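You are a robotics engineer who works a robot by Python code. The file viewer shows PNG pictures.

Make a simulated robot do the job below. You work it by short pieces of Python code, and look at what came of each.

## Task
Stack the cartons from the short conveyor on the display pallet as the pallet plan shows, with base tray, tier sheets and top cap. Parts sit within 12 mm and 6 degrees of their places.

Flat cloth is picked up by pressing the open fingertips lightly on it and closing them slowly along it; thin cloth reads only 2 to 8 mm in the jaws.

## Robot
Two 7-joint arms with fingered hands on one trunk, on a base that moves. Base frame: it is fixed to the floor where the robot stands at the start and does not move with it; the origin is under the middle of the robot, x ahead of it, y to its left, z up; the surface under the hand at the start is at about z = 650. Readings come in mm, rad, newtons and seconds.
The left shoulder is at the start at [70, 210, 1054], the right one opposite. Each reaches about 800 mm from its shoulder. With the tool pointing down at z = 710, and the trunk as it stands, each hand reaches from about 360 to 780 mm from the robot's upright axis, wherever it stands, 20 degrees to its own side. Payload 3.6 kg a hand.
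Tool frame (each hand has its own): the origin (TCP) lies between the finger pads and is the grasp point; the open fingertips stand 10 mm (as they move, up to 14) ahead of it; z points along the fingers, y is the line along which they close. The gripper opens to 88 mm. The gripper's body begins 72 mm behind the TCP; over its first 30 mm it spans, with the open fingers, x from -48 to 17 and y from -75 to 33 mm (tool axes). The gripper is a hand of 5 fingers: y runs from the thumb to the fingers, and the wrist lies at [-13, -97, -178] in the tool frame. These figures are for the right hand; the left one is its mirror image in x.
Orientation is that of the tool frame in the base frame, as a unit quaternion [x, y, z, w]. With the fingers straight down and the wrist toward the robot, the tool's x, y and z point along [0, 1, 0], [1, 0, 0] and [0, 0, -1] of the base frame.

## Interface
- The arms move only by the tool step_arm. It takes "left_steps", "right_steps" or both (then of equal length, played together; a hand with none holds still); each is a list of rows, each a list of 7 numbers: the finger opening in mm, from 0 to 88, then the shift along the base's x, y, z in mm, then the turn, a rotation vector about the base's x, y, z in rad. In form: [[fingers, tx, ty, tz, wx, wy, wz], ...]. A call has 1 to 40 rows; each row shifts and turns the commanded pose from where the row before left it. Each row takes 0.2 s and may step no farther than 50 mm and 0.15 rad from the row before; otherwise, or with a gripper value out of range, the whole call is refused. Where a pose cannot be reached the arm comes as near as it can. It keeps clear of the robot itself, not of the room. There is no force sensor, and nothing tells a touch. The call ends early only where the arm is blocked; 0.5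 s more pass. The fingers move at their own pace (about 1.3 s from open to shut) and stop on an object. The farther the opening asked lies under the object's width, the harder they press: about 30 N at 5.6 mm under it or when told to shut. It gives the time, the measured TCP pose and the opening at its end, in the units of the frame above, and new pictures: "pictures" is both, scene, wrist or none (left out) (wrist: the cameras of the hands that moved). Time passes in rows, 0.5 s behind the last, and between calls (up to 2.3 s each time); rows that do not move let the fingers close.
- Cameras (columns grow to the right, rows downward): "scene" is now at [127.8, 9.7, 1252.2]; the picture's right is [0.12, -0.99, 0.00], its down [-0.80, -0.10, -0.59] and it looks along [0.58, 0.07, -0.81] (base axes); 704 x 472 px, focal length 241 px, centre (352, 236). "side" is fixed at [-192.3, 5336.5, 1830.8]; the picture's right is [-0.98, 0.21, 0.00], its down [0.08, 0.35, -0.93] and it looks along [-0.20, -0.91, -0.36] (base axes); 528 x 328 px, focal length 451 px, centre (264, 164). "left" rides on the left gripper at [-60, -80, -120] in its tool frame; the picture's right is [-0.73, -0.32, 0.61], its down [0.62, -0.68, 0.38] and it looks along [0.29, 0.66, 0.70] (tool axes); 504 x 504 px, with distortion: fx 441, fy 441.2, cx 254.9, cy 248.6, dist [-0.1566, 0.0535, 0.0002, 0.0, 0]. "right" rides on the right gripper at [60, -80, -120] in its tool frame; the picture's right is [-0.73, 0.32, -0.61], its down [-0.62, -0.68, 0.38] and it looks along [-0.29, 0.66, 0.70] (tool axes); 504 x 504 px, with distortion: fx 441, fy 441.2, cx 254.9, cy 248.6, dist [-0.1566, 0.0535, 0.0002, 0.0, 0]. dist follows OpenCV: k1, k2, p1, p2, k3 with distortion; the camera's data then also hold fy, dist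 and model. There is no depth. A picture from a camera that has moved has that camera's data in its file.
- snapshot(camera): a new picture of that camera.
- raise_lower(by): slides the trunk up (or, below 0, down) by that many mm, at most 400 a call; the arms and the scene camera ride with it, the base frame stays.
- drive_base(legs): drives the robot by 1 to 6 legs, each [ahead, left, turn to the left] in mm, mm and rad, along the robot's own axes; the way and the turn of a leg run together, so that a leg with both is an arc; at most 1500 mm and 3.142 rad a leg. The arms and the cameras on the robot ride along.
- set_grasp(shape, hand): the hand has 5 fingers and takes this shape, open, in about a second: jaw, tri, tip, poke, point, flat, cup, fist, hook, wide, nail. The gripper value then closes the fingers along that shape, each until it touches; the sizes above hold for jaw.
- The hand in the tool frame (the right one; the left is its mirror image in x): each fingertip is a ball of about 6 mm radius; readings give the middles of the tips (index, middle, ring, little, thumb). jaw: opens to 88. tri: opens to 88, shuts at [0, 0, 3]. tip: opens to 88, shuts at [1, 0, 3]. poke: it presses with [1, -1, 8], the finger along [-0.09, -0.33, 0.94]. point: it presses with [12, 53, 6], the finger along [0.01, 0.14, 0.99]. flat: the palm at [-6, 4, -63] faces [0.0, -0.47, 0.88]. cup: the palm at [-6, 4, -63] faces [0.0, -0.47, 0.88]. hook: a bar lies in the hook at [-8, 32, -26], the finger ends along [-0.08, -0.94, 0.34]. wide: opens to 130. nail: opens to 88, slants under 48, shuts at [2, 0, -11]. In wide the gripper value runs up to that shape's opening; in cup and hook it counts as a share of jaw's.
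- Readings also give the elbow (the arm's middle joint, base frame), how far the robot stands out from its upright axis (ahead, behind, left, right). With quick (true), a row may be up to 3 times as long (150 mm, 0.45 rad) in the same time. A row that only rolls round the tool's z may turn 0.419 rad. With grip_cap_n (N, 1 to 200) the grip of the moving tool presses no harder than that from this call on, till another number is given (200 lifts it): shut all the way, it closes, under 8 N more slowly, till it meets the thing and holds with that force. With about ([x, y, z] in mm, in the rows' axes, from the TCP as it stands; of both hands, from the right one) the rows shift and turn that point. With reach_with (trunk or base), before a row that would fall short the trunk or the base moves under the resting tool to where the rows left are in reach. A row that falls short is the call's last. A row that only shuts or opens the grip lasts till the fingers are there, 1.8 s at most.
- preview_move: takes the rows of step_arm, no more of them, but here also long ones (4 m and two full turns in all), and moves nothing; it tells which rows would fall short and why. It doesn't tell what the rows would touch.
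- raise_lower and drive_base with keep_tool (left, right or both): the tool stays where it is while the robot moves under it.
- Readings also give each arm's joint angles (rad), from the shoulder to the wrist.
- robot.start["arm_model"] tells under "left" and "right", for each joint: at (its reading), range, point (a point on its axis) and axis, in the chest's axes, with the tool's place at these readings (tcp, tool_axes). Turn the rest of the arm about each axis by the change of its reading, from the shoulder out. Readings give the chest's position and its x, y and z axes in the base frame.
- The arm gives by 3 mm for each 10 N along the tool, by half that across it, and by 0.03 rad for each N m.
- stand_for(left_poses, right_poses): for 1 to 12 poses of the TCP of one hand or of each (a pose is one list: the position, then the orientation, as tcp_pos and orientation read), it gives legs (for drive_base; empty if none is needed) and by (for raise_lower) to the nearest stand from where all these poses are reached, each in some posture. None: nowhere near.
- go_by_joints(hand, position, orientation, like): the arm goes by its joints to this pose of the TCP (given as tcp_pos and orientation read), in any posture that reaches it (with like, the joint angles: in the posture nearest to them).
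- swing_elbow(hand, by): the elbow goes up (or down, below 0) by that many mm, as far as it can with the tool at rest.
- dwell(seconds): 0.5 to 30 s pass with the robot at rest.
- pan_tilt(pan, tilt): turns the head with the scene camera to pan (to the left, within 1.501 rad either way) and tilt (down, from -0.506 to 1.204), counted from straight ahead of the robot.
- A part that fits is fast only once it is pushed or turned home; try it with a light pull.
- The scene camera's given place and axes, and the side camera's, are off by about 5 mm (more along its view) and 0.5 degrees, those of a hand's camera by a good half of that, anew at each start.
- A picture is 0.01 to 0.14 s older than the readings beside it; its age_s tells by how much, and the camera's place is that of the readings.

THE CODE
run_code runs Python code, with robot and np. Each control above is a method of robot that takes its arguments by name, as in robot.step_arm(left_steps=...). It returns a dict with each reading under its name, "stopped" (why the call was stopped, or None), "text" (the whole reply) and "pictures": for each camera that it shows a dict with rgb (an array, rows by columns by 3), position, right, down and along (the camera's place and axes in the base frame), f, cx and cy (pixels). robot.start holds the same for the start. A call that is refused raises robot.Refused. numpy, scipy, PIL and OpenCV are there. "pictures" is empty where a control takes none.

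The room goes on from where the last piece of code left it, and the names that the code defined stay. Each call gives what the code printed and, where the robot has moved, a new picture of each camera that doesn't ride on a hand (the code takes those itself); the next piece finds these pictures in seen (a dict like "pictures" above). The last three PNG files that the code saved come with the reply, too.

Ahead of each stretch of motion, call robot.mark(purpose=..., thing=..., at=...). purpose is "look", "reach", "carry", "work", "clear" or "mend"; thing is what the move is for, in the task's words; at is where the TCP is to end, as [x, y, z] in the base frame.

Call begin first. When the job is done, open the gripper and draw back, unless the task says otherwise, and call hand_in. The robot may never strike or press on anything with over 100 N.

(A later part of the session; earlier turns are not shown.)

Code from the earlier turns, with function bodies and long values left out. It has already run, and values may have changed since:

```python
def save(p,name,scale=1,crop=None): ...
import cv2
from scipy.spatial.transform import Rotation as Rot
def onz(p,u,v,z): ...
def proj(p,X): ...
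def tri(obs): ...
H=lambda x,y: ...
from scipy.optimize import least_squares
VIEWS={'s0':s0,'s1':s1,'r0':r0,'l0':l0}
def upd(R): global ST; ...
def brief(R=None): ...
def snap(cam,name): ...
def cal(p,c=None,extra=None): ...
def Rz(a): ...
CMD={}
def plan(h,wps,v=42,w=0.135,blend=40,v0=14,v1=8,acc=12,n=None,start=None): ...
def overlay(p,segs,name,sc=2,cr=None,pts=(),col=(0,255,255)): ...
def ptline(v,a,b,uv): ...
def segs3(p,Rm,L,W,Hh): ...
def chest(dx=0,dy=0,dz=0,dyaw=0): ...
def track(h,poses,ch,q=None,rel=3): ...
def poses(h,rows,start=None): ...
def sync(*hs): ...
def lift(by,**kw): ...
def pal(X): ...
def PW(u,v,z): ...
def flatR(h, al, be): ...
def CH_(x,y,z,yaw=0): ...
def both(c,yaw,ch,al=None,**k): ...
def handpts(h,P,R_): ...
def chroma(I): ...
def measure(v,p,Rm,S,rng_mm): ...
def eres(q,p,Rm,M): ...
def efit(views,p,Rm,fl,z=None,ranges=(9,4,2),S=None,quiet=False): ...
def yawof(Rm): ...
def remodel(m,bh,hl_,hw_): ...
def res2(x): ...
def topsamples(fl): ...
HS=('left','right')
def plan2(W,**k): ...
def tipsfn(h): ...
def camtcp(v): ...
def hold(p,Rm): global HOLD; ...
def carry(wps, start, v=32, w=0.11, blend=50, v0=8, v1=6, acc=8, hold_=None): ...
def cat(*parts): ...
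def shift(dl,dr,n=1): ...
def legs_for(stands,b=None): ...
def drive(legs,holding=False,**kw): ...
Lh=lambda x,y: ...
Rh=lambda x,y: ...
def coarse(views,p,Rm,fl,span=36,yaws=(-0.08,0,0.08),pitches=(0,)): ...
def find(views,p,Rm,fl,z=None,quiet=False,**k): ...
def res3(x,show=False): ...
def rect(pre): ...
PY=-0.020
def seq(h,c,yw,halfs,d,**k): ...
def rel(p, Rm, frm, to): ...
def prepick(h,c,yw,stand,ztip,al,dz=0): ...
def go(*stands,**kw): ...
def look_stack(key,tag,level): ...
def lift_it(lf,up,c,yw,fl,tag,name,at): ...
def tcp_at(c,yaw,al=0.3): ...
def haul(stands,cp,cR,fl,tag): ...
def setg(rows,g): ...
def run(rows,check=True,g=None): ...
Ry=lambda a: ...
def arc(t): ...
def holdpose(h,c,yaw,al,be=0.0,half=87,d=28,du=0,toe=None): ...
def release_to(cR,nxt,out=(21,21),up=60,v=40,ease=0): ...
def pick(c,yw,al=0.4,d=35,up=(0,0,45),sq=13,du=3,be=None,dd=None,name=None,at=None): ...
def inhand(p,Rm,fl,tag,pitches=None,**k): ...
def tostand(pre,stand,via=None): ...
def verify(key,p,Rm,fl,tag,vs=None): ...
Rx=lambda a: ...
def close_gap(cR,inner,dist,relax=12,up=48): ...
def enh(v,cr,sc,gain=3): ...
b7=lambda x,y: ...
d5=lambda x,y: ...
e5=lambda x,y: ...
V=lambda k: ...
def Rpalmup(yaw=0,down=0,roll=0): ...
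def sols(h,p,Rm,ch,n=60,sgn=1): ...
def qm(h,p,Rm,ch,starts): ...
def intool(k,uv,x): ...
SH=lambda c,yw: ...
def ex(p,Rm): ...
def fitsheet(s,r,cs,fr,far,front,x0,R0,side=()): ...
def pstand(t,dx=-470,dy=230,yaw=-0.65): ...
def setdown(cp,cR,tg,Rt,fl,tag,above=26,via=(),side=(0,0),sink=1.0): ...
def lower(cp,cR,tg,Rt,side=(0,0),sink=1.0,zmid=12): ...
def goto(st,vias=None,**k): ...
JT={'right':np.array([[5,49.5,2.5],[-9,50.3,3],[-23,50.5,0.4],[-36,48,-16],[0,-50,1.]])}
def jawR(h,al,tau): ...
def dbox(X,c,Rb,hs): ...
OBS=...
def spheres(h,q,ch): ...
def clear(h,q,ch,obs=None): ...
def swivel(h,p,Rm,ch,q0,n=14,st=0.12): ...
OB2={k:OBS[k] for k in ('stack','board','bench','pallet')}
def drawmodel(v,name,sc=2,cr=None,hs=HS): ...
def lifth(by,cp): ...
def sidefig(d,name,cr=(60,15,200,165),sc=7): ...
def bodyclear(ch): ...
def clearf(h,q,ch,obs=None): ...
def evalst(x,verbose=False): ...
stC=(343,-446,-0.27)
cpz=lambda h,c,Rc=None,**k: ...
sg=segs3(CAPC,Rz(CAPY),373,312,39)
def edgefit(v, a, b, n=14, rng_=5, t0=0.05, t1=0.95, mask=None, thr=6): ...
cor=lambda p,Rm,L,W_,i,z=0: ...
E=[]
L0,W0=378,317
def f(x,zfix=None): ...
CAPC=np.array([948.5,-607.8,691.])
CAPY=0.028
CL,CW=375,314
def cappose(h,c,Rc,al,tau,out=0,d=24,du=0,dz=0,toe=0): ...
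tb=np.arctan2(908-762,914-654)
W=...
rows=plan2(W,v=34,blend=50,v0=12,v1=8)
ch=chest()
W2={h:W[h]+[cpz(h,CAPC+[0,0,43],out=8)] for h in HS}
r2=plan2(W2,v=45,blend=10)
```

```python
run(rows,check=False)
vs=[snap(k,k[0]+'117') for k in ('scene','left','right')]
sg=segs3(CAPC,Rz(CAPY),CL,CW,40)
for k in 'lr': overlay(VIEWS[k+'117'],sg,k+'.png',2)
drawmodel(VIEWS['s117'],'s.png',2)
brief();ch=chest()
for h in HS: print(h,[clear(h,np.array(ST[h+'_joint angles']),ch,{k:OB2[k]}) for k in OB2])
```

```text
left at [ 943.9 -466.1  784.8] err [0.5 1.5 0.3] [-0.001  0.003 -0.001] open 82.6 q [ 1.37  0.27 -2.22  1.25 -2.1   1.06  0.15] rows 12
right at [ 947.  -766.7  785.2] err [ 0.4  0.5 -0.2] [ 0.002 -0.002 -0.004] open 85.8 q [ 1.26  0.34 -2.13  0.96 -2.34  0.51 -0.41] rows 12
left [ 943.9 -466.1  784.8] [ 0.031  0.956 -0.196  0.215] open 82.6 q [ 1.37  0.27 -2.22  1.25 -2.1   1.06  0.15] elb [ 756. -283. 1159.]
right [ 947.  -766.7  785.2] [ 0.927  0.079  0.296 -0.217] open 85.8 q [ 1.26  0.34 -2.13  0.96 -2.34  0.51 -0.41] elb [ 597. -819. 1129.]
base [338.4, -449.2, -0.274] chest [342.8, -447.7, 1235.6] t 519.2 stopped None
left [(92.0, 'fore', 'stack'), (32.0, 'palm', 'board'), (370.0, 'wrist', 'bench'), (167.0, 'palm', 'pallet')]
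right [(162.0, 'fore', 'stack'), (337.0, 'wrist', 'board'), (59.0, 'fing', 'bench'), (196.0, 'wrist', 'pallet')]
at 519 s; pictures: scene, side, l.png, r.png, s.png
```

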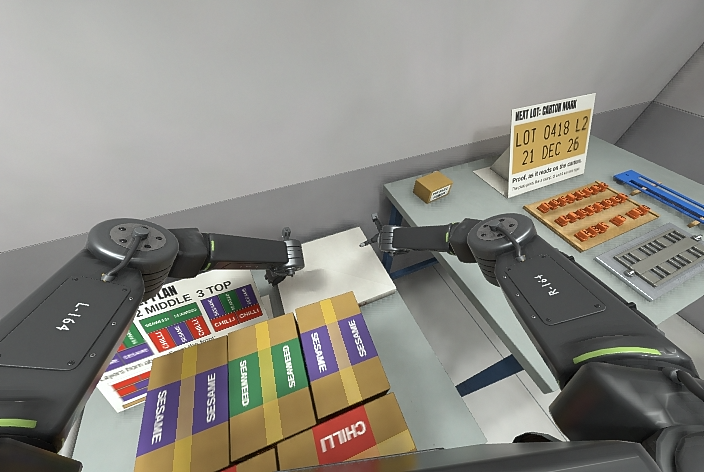

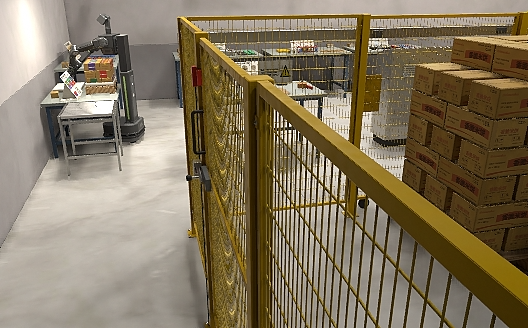

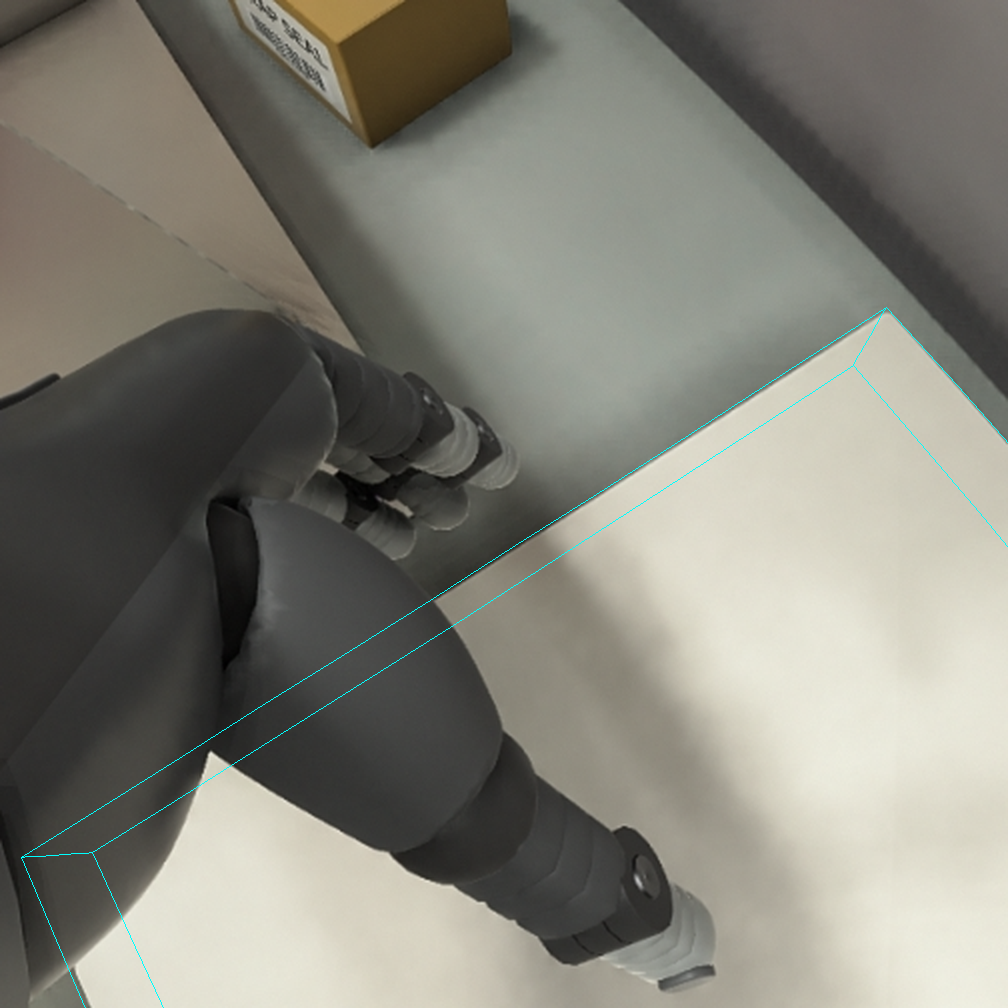

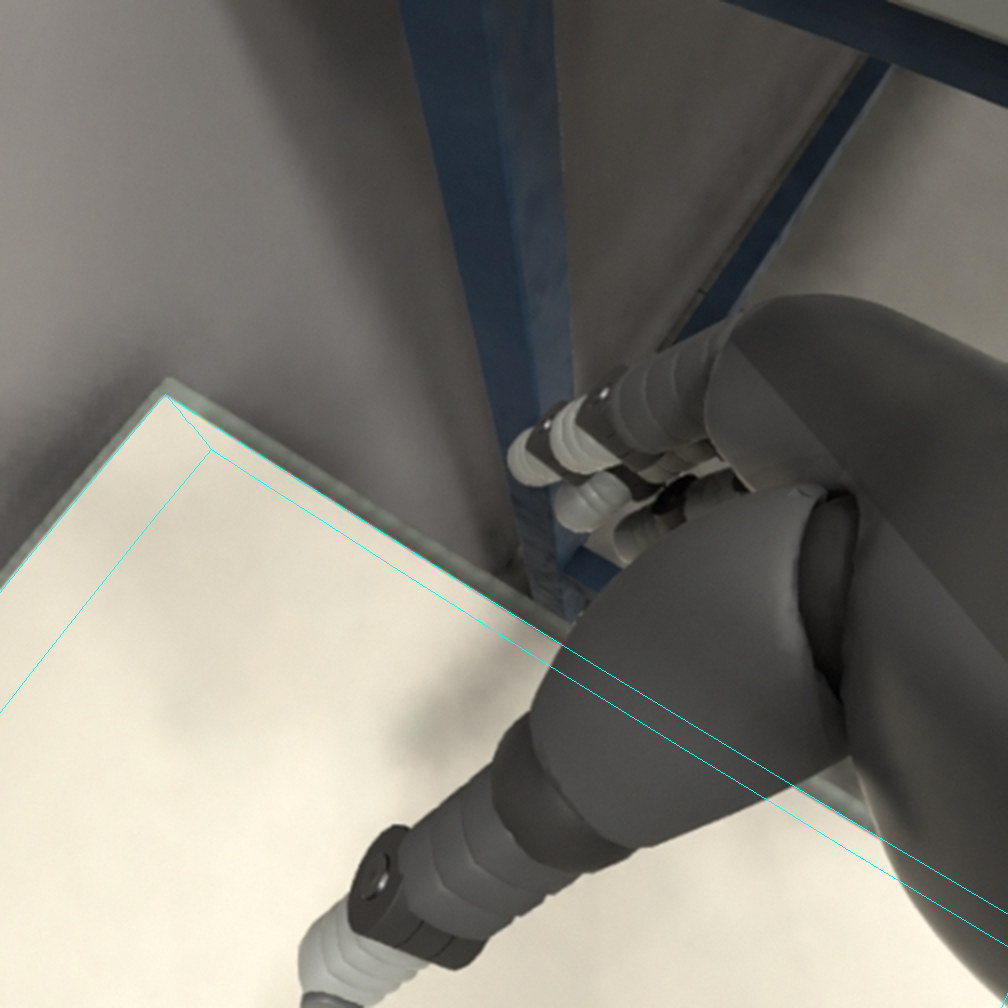

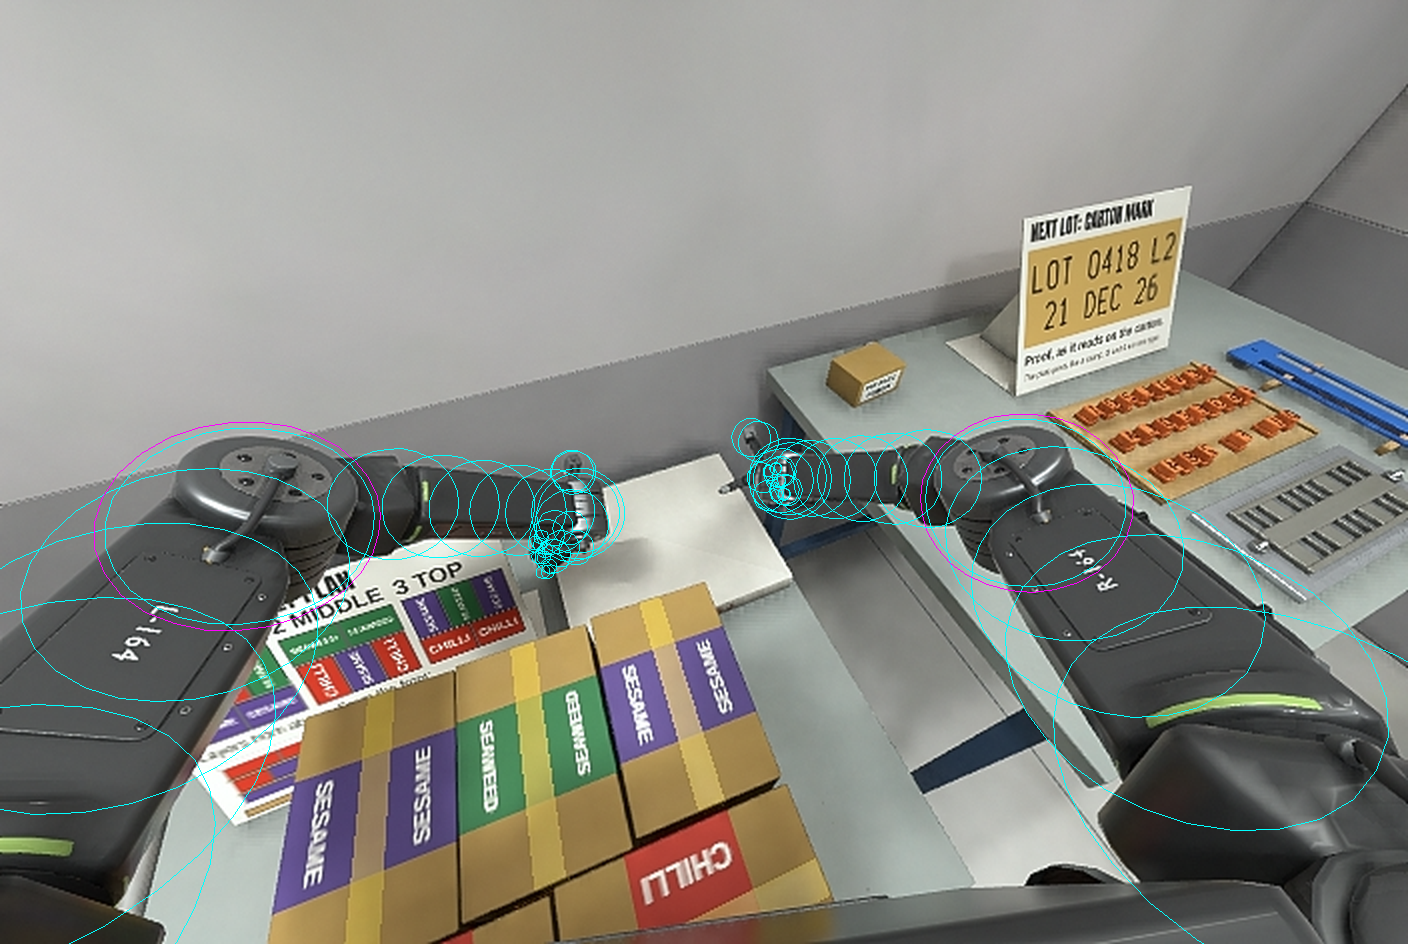

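```python
upd(robot.swing_elbow(hand='left',by=20));brief()
ch=chest();by=1203-ch[0][2]
ch2=(ch[0]+[0,0,by],ch[1])
for h in HS:
    q=np.array(ST[h+'_joint angles']);print(h,[clear(h,q,ch2,{k:OB2[k]}) for k in ('stack','board')])
    st0=dict(p=CMD[h]['p']+[0,0,by],R=CMD[h]['R'],g=88)
    rr=plan(h,[cpz(h,CAPC+[0,0,30],out=9),cpz(h,CAPC,out=8),cpz(h,CAPC,out=0)],start=st0,v=15,blend=5)
    t=track(h,poses(h,rr,st0),ch2,q,rel=0);print('   ',t[:2],t[2][-1].round(2),[clear(h,q_,ch2,OB2)[0] for q_ in t[2]],clear(h,t[2][-1],ch2,{'stack':OB2['stack']}))
print(bodyclear(ch2))
```

```text
left [ 944.1 -466.5  784.7] [ 0.033  0.956 -0.197  0.215] open 82.6 q [ 1.43  0.21 -2.37  1.24 -2.01  0.97  0.2 ] elb [ 759. -300. 1173.]
right [ 947.1 -766.9  785. ] [ 0.927  0.079  0.296 -0.217] open 85.8 q [ 1.26  0.33 -2.13  0.95 -2.34  0.51 -0.41] elb [ 597. -816. 1130.]
base [338.4, -449.2, -0.274] chest [342.2, -447.5, 1237.0] t 520.1 stopped None
left [(78.0, 'upper', 'stack'), (38.0, 'palm', 'board')]
    (np.float64(0.0), np.float64(0.18)) [ 1.27  0.15 -2.38  1.01 -2.02  0.89  0.15] [38.0, 35.0, 32.0, 32.0, 33.0, 29.0] (29.0, 'elbow', 'stack')
right [(149.0, 'upper', 'stack'), (332.0, 'wrist', 'board')]
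    (np.float64(0.0), np.float64(0.42)) [ 1.09  0.16 -2.15  0.58 -2.2   0.36 -0.56] [66.0, 68.0, 72.0, 78.0, 85.0] (109.0, 'upper', 'stack')
40.1
at 520 s; pictures: scene, side
```

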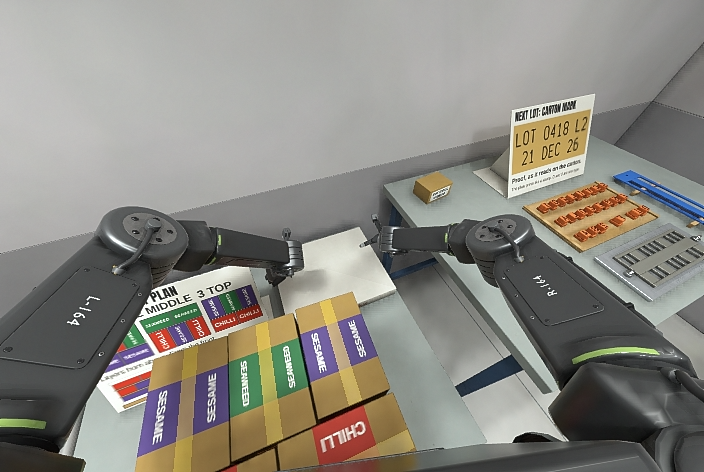

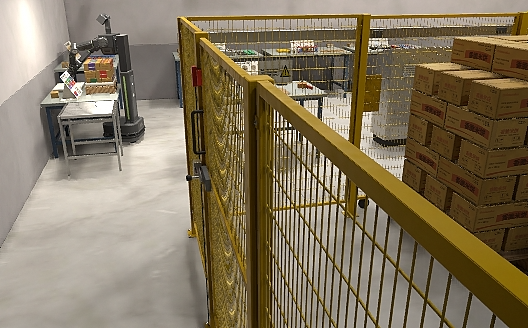

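```python
lift(by)
W={h:[cpz(h,CAPC+[0,0,34],out=9),cpz(h,CAPC,out=7)] for h in HS}
rows=plan2(W,v=18,blend=8,v0=9,v1=6,acc=6)
run(rows)
vs=[snap(k,k[0]+'118') for k in ('scene','left','right')];d=snap('side','d118')
sg=segs3(CAPC,Rz(CAPY),CL,CW,40)
for k in 'lr': overlay(VIEWS[k+'118'],sg,k+'.png',2)
save(d,'d.png',8,(40,10,160,120))
brief();ch=chest()
for h in HS:
    print(h,[clear(h,np.array(ST[h+'_joint angles']),ch,{k:OB2[k]}) for k in OB2])
    P,Rh_=camtcp(VIEWS[h[0]+'118']);print(np.round([Rz(-CAPY)@(P+Rh_@t-CAPC) for t in ST[h+'_fingertips']],1).tolist())
print(bodyclear(ch))
```

```text
chest [342.2, -448.8, 1203.6]
left at [ 943.3 -452.   692.9] err [ 0.3  0.6 -1.6] [ 0.001  0.003 -0.   ] open 82.6 q [ 1.18  0.25 -2.14  1.06 -2.21  1.    0.09] rows 6
right at [ 948.9 -764.   695.8] err [2.4 0.2 0.4] [0.    0.003 0.001] open 85.8 q [ 1.08  0.19 -2.09  0.59 -2.22  0.37 -0.6 ] rows 6
left [ 943.3 -452.   692.9] [ 0.031  0.956 -0.195  0.215] open 82.6 q [ 1.18  0.25 -2.14  1.06 -2.21  1.    0.09] elb [ 742. -288. 1074.]
right [ 948.9 -764.   695.8] [ 0.928  0.081  0.293 -0.217] open 85.8 q [ 1.08  0.19 -2.09  0.59 -2.22  0.37 -0.6 ] elb [ 595. -768. 1045.]
base [338.4, -449.2, -0.274] chest [342.9, -447.9, 1201.7] t 523.9 stopped None
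left [(12.0, 'elbow', 'stack'), (35.0, 'j7', 'board'), (368.0, 'wrist', 'bench'), (117.0, 'wrist', 'pallet')]
[[11.5, 199.9, -14.1], [-0.2, 199.1, -22.0], [-14.7, 201.0, -24.8], [-32.5, 205.4, -16.9], [-9.5, 108.4, 19.3]]
right [(113.0, 'upper', 'stack'), (328.0, 'wrist', 'board'), (77.0, 'palm', 'bench'), (151.0, 'wrist', 'pallet')]
[[11.5, -201.7, -12.0], [0.9, -201.3, -22.0], [-11.8, -203.2, -27.1], [-30.7, -208.9, -21.8], [-17.6, -112.0, 21.2]]
39.3
at 524 s; pictures: scene, side, l.png, r.png, d.png
```

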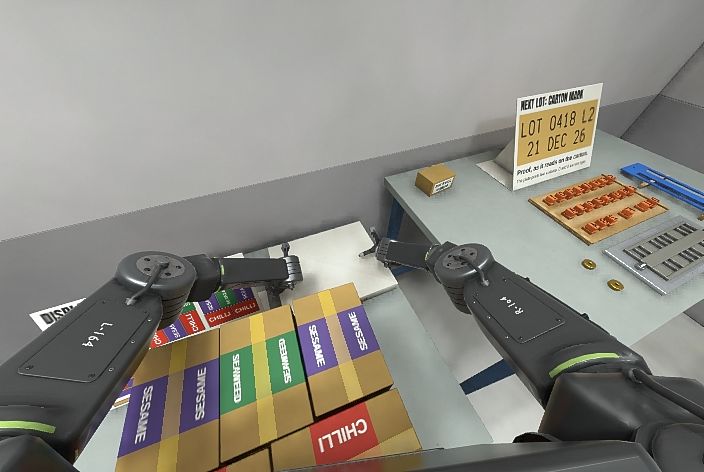

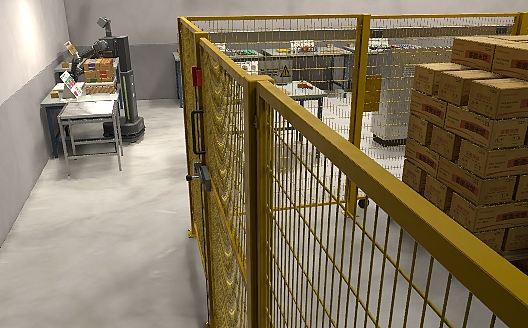

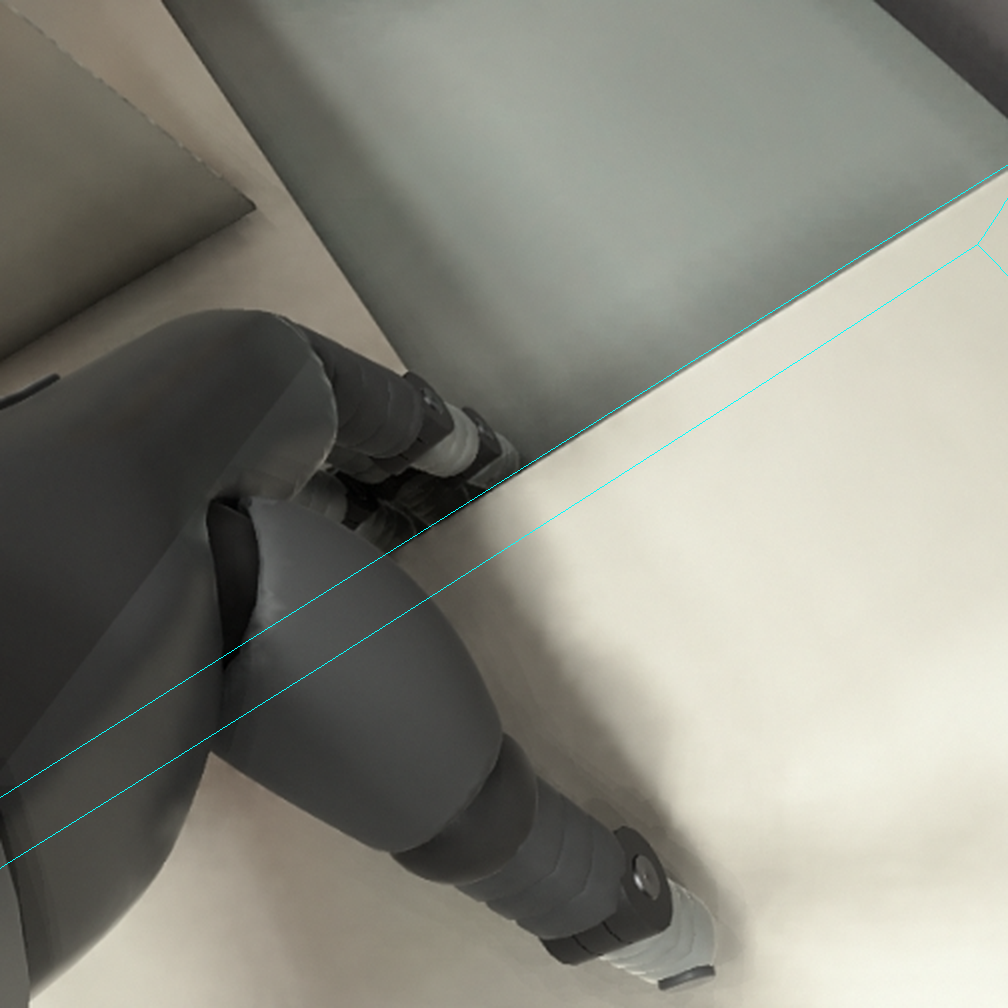

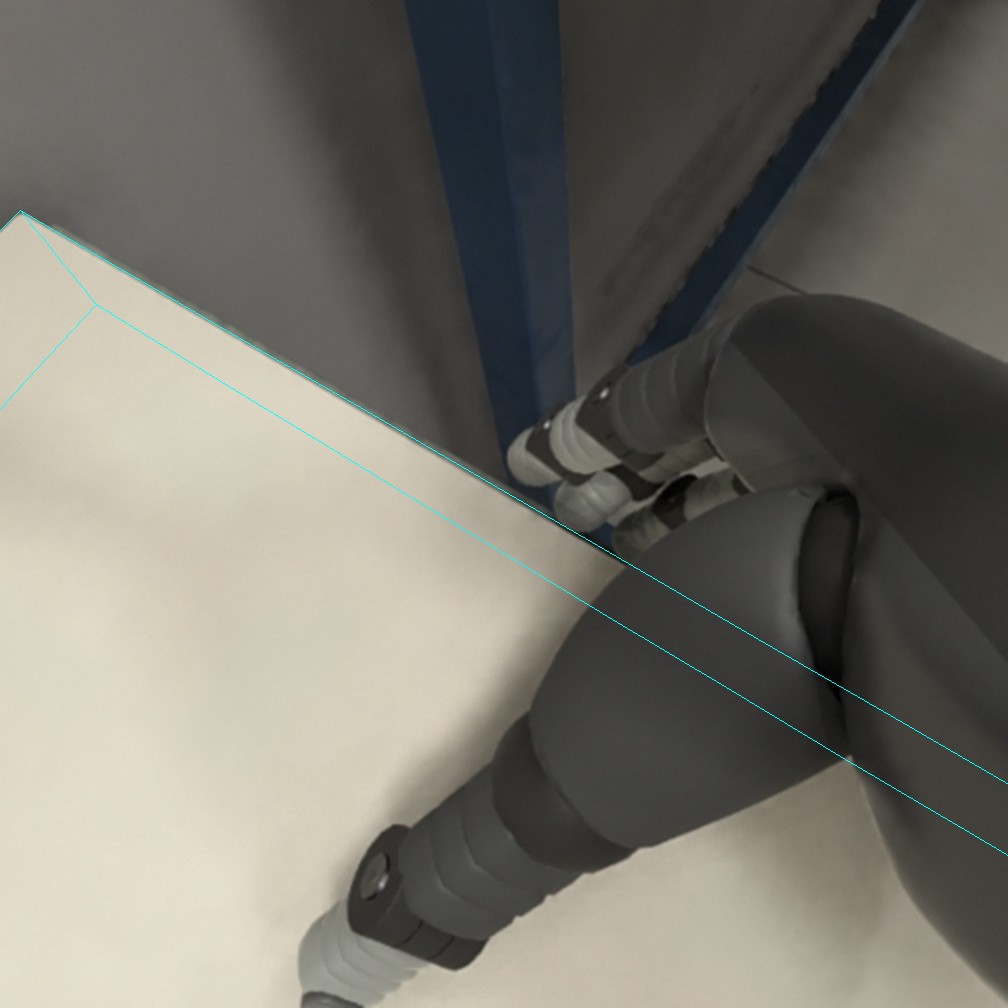

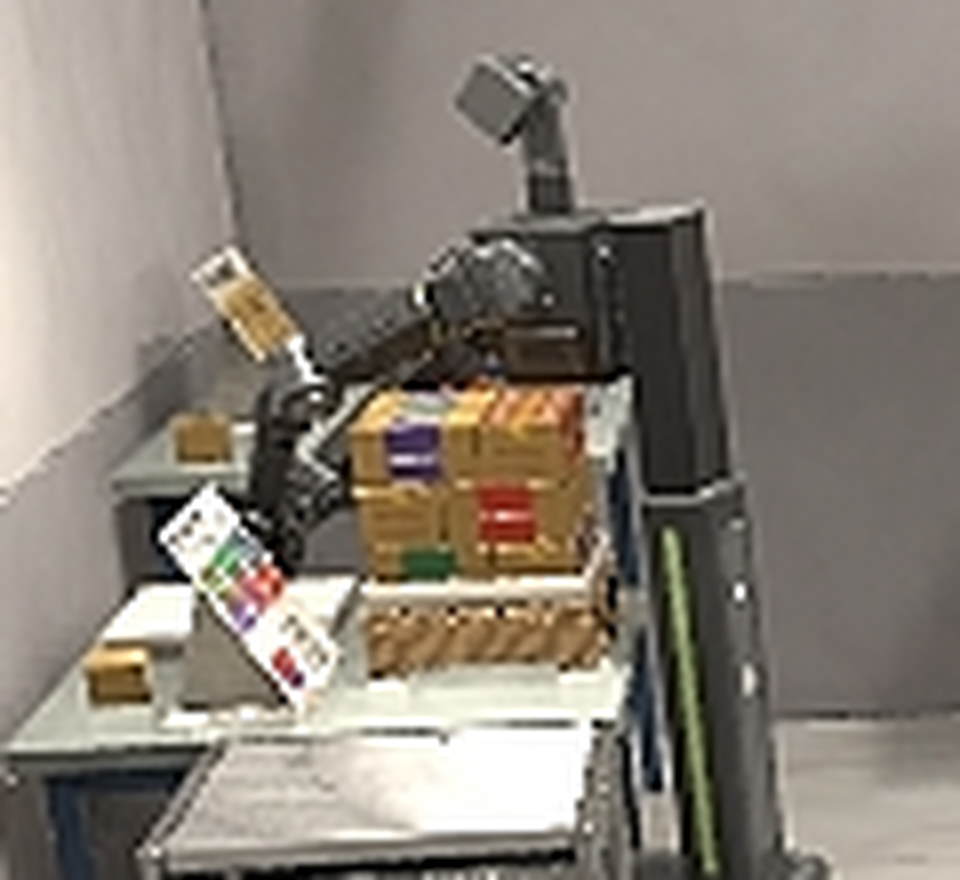

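```python
sq={'left':-12,'right':-14}
ch=chest();Q={}
lift1=[(CAPC+[0,0,22],Rz(CAPY)),(CAPC+[-5,-24,90],Rz(CAPY)),(CAPC+[-40,-26,190],Rz(CAPY))]
HD={h:(lambda pr:(Rz(CAPY).T@(pr[0]-CAPC),Rz(CAPY).T@pr[1]))(cpz(h,CAPC,out=-2)) for h in HS}
rows=carry(lift1,(CAPC,Rz(CAPY)),v=28,blend=25,hold_=HD)
for h in HS:
    st0=dict(zip(('p','R'),cpz(h,CAPC,out=-2)),g=88)
    t=track(h,[cpz(h,CAPC,out=sq[h])]+poses(h,rows[h],st0),ch,rel=0);Q[h]=t[2][-1]
    print(h,t[:2],Q[h].round(2),[clear(h,q_,ch,OB2)[0] for q_ in t[2]])
    print('   trunk up',[clear(h,Q[h],(ch[0]+[0,0,dz],ch[1]),OB2)[0] for dz in range(0,200,24)])
capT=PW(-2,0,1012);capR=Rz(PY+0.006)
b=np.array(ST['robot x, y, heading']);c1=CAPC+[-40,-26,190+196];dy_=yawof(capR)-CAPY
o=capT[:2]-(Rz(dy_)@(c1-[b[0],b[1],0]))[:2];stP=(float(o[0]),float(o[1]),float(b[2]+dy_));print(stP,legs_for([stP]))
chP=CH_(stP[0]+4,stP[1],1398,stP[2])
for h in HS:
    print(h,track(h,[cpz(h,capT+[0,0,dz],capR,out=sq[h]) for dz in (60,30,0)]+[cpz(h,capT,capR,out=25),cpz(h,capT+[-30,0,90],capR,out=35)],chP,Q[h])[:2])
```

```text
left (np.float64(0.0), np.float64(0.02)) [ 1.58  0.41 -2.03  1.68 -2.05  1.39  0.2 ] [6.0, 16.0, 27.0, 43.0, 46.0, 48.0, 45.0, 39.0, 39.0, 39.0, 38.0]
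   trunk up [38.0, 39.0, 44.0, 50.0, 63.0, 79.0, 97.0, 117.0, 138.0]
right (np.float64(0.0), np.float64(0.47)) [ 1.57  0.66 -2.09  1.55 -2.32  0.78 -0.43] [98.0, 84.0, 78.0, 69.0, 55.0, 47.0, 45.0, 44.0, 44.0, 46.0, 48.0]
   trunk up [48.0, 56.0, 70.0, 88.0, 108.0, 129.0, 151.0, 174.0, 197.0]
(-24.14592496449427, -199.88563490782607, -0.316) ([[-419.40116414221006, 133.14775688882526, -0.04199999999999998]], np.float64(64.45656301716079))
left (np.float64(0.0), np.float64(0.13))
right (np.float64(0.0), np.float64(0.4))
at 524 s; pictures: none, as the robot has not moved
```

```python
sq={'left':-8,'right':-18}
W={h:[cpz(h,CAPC+[0,0,1],out=sq[h])] for h in HS}
rows={h:plan(h,W[h],v=9,v0=7,v1=4,n=4) for h in HS}
run(rows)
cp,cR=CAPC+Rz(CAPY)@[0,5,0],Rz(CAPY);hold(cp,cR)
robot.mark(purpose="carry",thing="top cap",at=[float(x) for x in cpz('right',capT,capR)[0]])
run(carry([(cp+[0,-2,28],cR)],(cp,cR),v=16,v0=6,v1=8,acc=6));cp=cp+[0,-2,28]
vs=[snap(k,k[0]+'119') for k in ('scene','left','right')]
sg=segs3(cp,cR,CL,CW,40)
for k in 'lr': overlay(VIEWS[k+'119'],sg,k+'.png',2)
overlay(VIEWS['s119'],sg,'s.png',5,(240,190,440,350))
for h in HS:
    P,Rh_=camtcp(VIEWS[h[0]+'119']);print(np.round([cR.T@(P+Rh_@t-cp) for t in ST[h+'_fingertips']],1).tolist())
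```

```text
left at [ 942.5 -460.9  694.9] err [-0.9  6.7 -0.6] [0.014 0.003 0.001] open 83.6 q [ 1.16  0.23 -2.09  1.02 -2.22  1.04  0.06] rows 4
right at [ 946.3 -747.3  696.3] err [ 0.5 -8.1 -0.1] [-0.015 -0.001 -0.009] open 82.6 q [ 1.09  0.18 -2.09  0.65 -2.33  0.44 -0.48] rows 4
left at [ 943.5 -460.8  722.7] err [ 0.1  8.8 -0.8] [0.018 0.002 0.008] open 82.8 q [ 1.22  0.28 -2.08  1.14 -2.22  1.1   0.08] rows 4
right at [ 945.5 -752.1  724. ] err [ -0.3 -10.9  -0.4] [-0.023 -0.    -0.014] open 79.7 q [ 1.18  0.27 -2.08  0.86 -2.41  0.53 -0.4 ] rows 4
[[13.1, 190.2, -11.9], [0.9, 190.4, -19.0], [-13.3, 192.0, -22.7], [-32.9, 195.1, -12.8], [-9.5, 97.8, 21.6]]
[[9.2, -192.5, -9.6], [-1.4, -193.2, -18.5], [-14.2, -193.0, -24.7], [-34.4, -195.9, -19.3], [-19.2, -101.6, 21.9]]
at 527 s; pictures: scene, side, l.png, r.png, s.png
```

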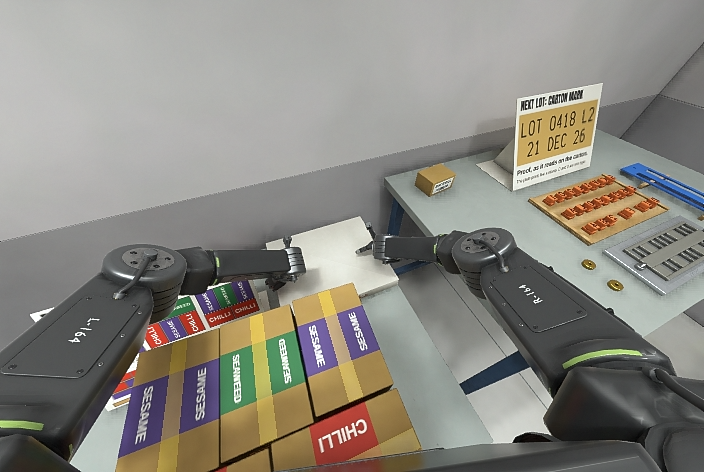

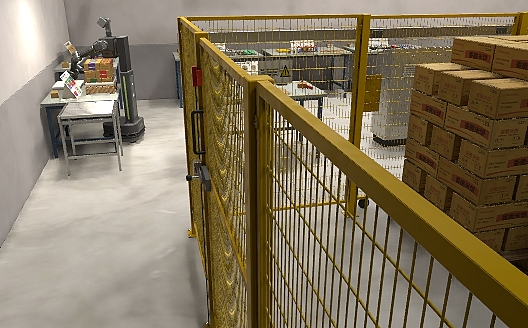

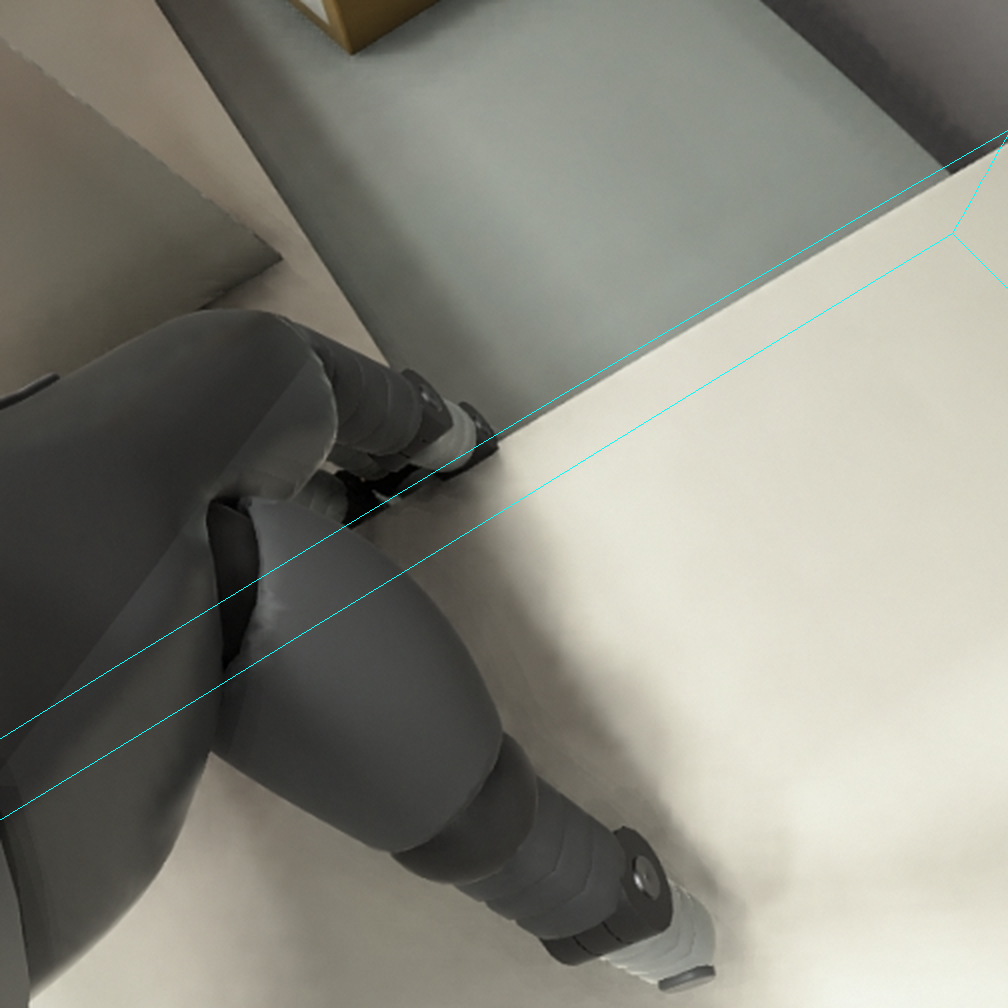

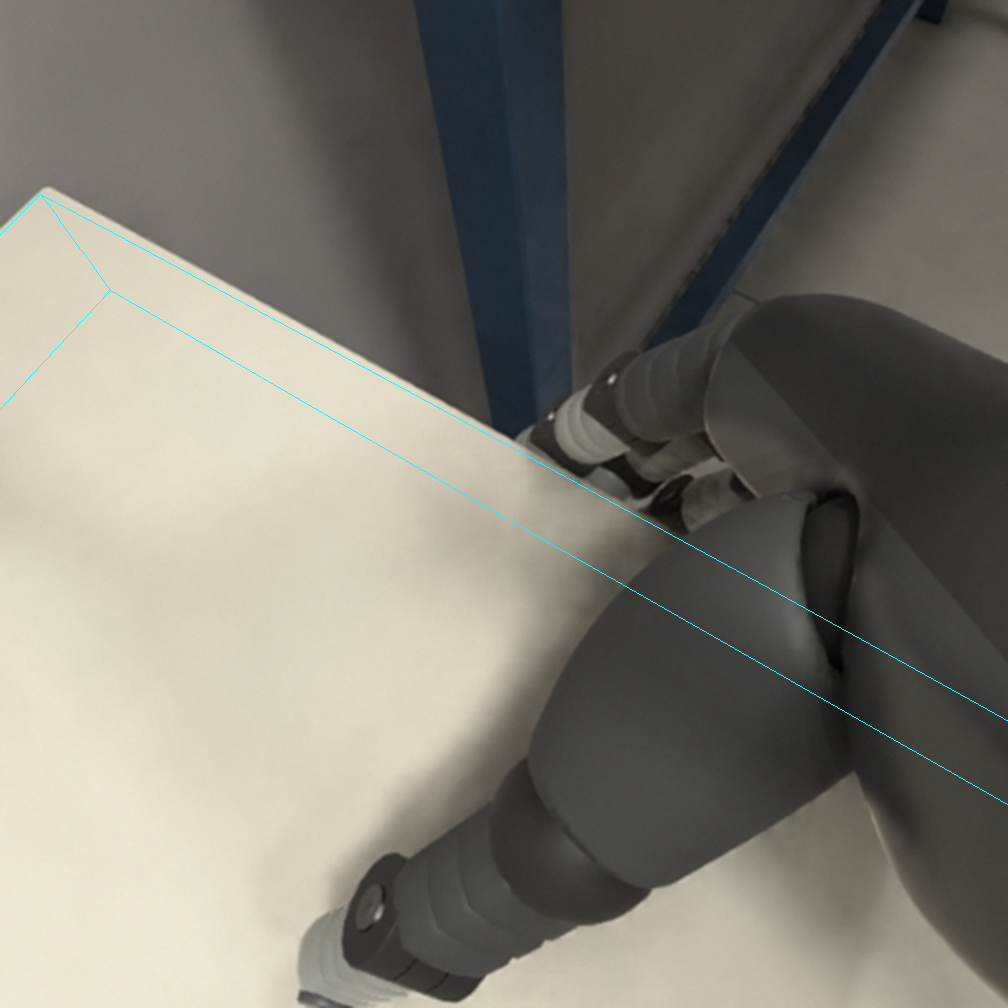

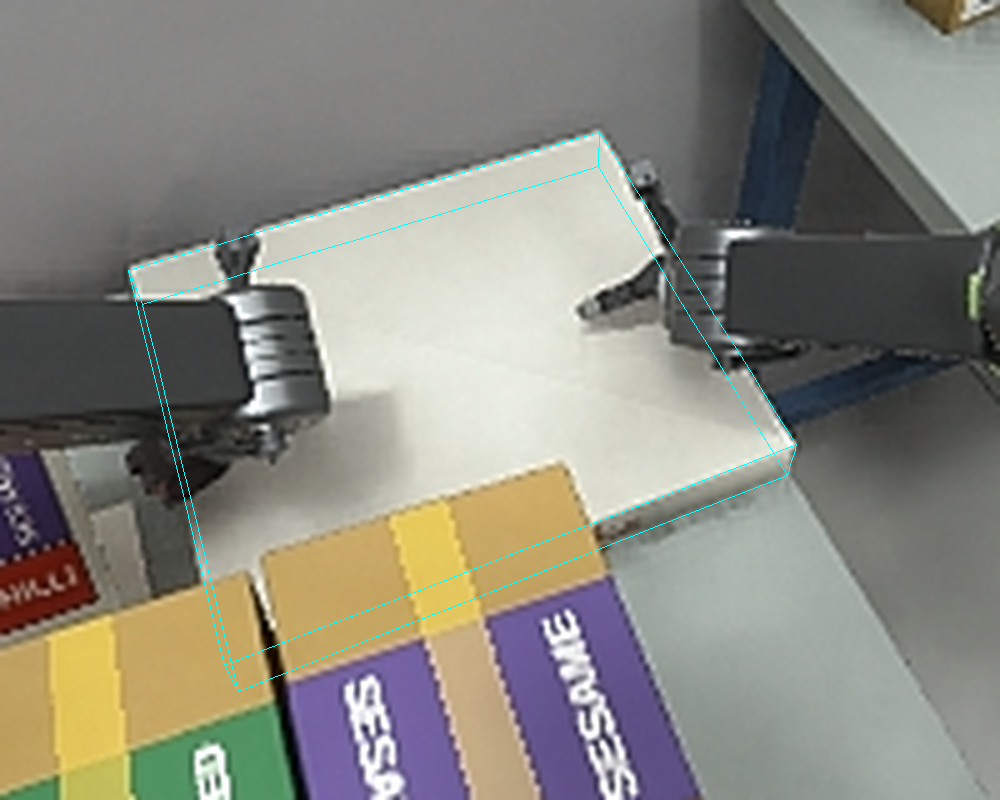

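```python
c1=np.array([CAPC[0]-15,CAPC[1]-24,CAPC[2]+190])
rows=carry([(cp+[-3,-24,62],cR),(c1,cR)],(cp,cR),v=28,blend=25,v0=8,v1=8)
ch=chest()
for h in HS:
    t=track(h,poses(h,rows[h]),ch,rel=1);print(h,t[:2],t[2][-1].round(2),[clear(h,q_,ch,OB2)[0] for q_ in t[2]])
run(rows);cp=c1.copy()
ch=chest();print(ST['trunk travel left (down, up)'],[(h,[clear(h,np.array(ST[h+'_joint angles']),(ch[0]+[0,0,dz],ch[1]),OB2)[0] for dz in range(0,200,32)]) for h in HS])
vs=[snap(k,k[0]+'120') for k in ('scene','left','right')]
sg=segs3(cp,cR,CL,CW,40)
for k in 'lr': overlay(VIEWS[k+'120'],sg,k+'.png',1)
overlay(VIEWS['s120'],sg,'s.png',4,(220,140,480,340))
```

```text
left (np.float64(0.0), np.float64(0.21)) [ 1.73  0.26 -2.27  1.54 -1.85  1.18  0.18] [29.0, 39.0, 53.0, 56.0, 58.0, 51.0, 49.0, 48.0, 49.0]
right (np.float64(0.0), np.float64(0.47)) [ 1.49  0.6  -1.97  1.44 -2.28  0.82 -0.53] [89.0, 84.0, 70.0, 61.0, 59.0, 58.0, 57.0, 59.0, 61.0]
left at [ 927.2 -487.2  883.5] err [-1.4  9.3 -2. ] [0.02  0.    0.011] open 83.3 q [ 1.65  0.34 -2.14  1.57 -1.95  1.3   0.16] rows 9
right at [ 930.8 -779.6  885.5] err [ -0.2 -11.4  -0.9] [-0.028  0.002 -0.017] open 79.5 q [ 1.54  0.59 -2.05  1.44 -2.29  0.8  -0.48] rows 9
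[-737.0, 203.0] [('left', [40.0, 40.0, 46.0, 59.0, 82.0, 109.0, 138.0]), ('right', [51.0, 63.0, 85.0, 111.0, 140.0, 169.0, 200.0])]
at 532 s; pictures: scene, side, l.png, r.png, s.png
```

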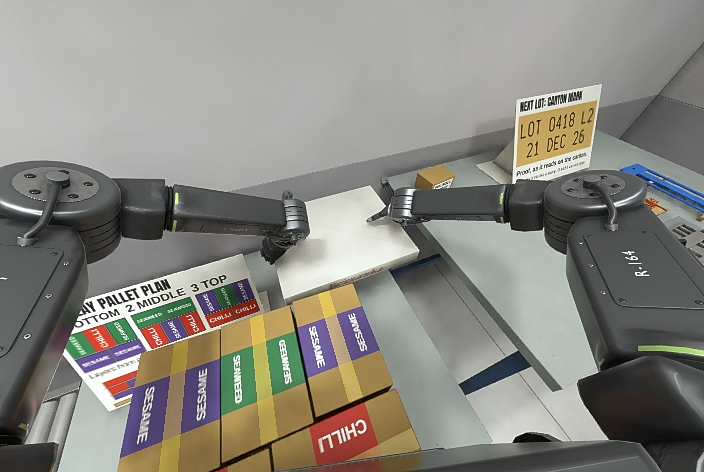

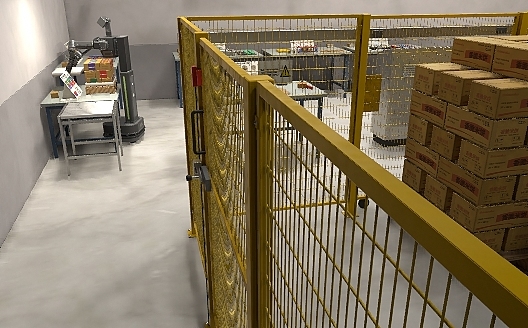

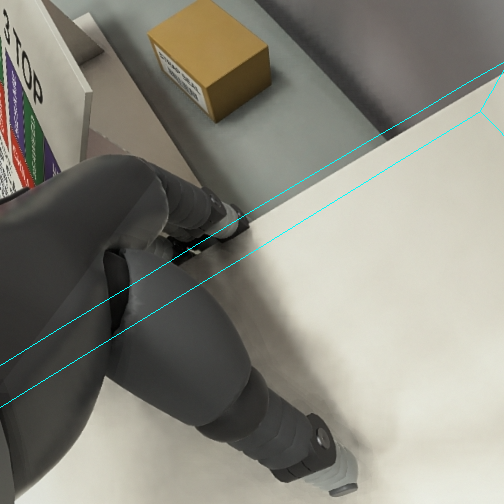

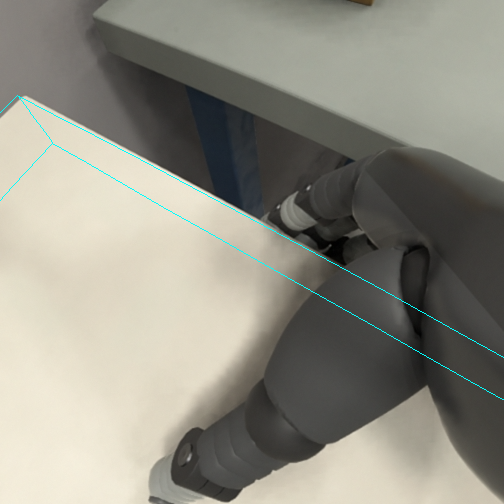

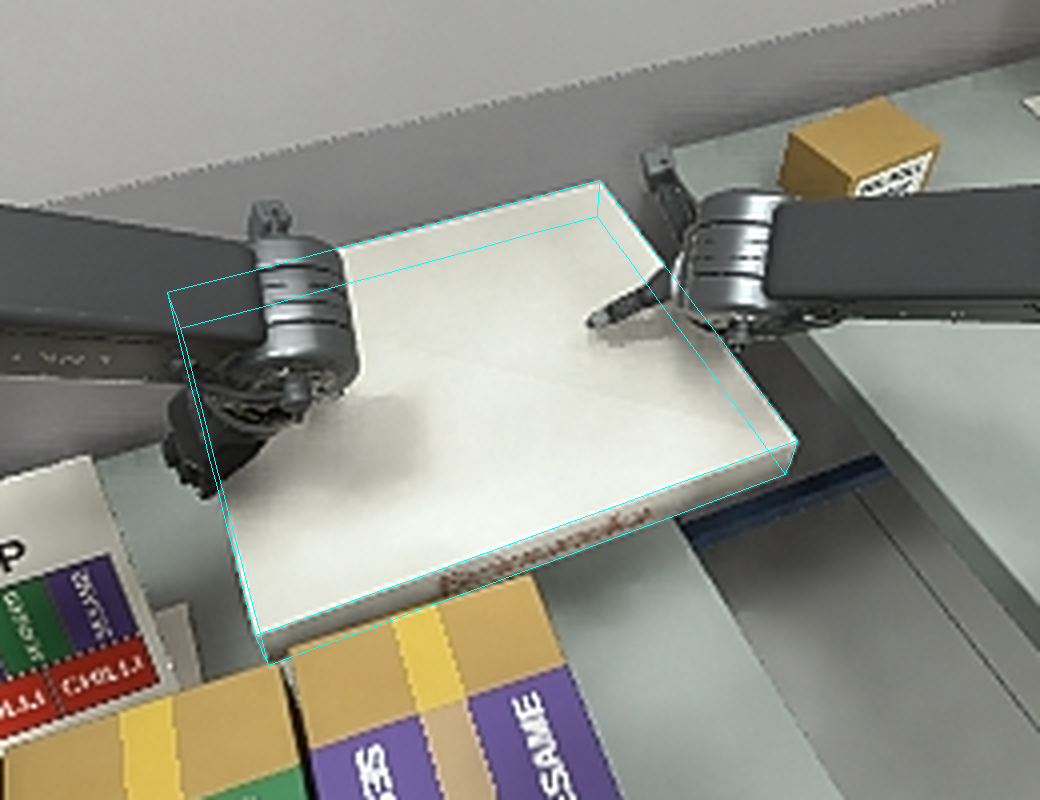

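```python
def capfit(tag,p,Rm,show=True,dims=(374,313)):
    L_,W_=dims;segs={'l':[(3,0,0.04,0.42)],'r':[(2,1,0.03,0.42),(2,3,0.01,0.05)],'s':[(2,3,0.04,0.55),(2,1,0.04,0.3),(2,1,0.75,0.97),(1,0,0.03,0.97),(0,3,0.03,0.3)]}
    for rg_ in ((12,4),(4,2)):
        E=[]
        for k,ss in segs.items():
            for i,j,t0,t1 in ss:
                for uv in edgefit(VIEWS[k+tag],cor(p,Rm,L_,W_,i),cor(p,Rm,L_,W_,j),t0=t0,t1=t1,n=max(4,int((t1-t0)*(30 if k!='s' else 16))),rng_=rg_[k=='s']): E.append((k+tag,i,j,uv))
        def f(x):
            p2=p+x[:3];R2=Rot.from_rotvec(x[3:]/200).as_matrix()@Rm
            return np.r_[[ptline(VIEWS[k],cor(p2,R2,L_,W_,i),cor(p2,R2,L_,W_,j),uv)/(0.5 if k[0]=='s' else 1) for k,i,j,uv in E],x*0.05]
        so=least_squares(f,np.zeros(6),loss='soft_l1',f_scale=0.7,diff_step=None,x_scale=1.0);p=p+so.x[:3];Rm=Rot.from_rotvec(so.x[3:]/200).as_matrix()@Rm
    if show: print('cap',p.round(1),'pal',pal(p).round(1)[:2],'ypr',Rot.from_matrix(Rm).as_euler('ZYX').round(3),'n',[sum(e[0][0]==k for e in E) for k in 'lrs'],'res',np.median(np.abs(so.fun[:-6])).round(2))
    return p,Rm
capfit('119',CAPC+[0,3,28],Rz(CAPY));capfit('120',cp,cR)
cp=lifth(198,cp)
vs=[snap(k,k[0]+'121') for k in ('scene','left','right')]
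cp2,cR2=capfit('121',cp,cR)
overlay(VIEWS['s121'],segs3(cp2,cR2,374,313,40)+segs3(PW(-1,0,1009),Rz(PY),348,290,0.1),'s.png',3,(130,150,490,472))
```

```text
cap [ 948.4 -605.7  719.3] pal [ 412.6 -189.2] ypr [ 0.018 -0.01  -0.005] n [11, 13, 23] res 0.19
cap [ 932.9 -633.6  878.9] pal [ 397.6 -217.4] ypr [ 0.021 -0.002 -0.007] n [11, 13, 35] res 0.29
chest [343.7, -448.7, 1402.3] 196.70000000000005
cap [ 932.2 -631.9 1078.8] pal [ 396.9 -215.7] ypr [ 0.022 -0.004 -0.01 ] n [11, 13, 35] res 0.22
at 537 s; pictures: scene, side, s.png
```

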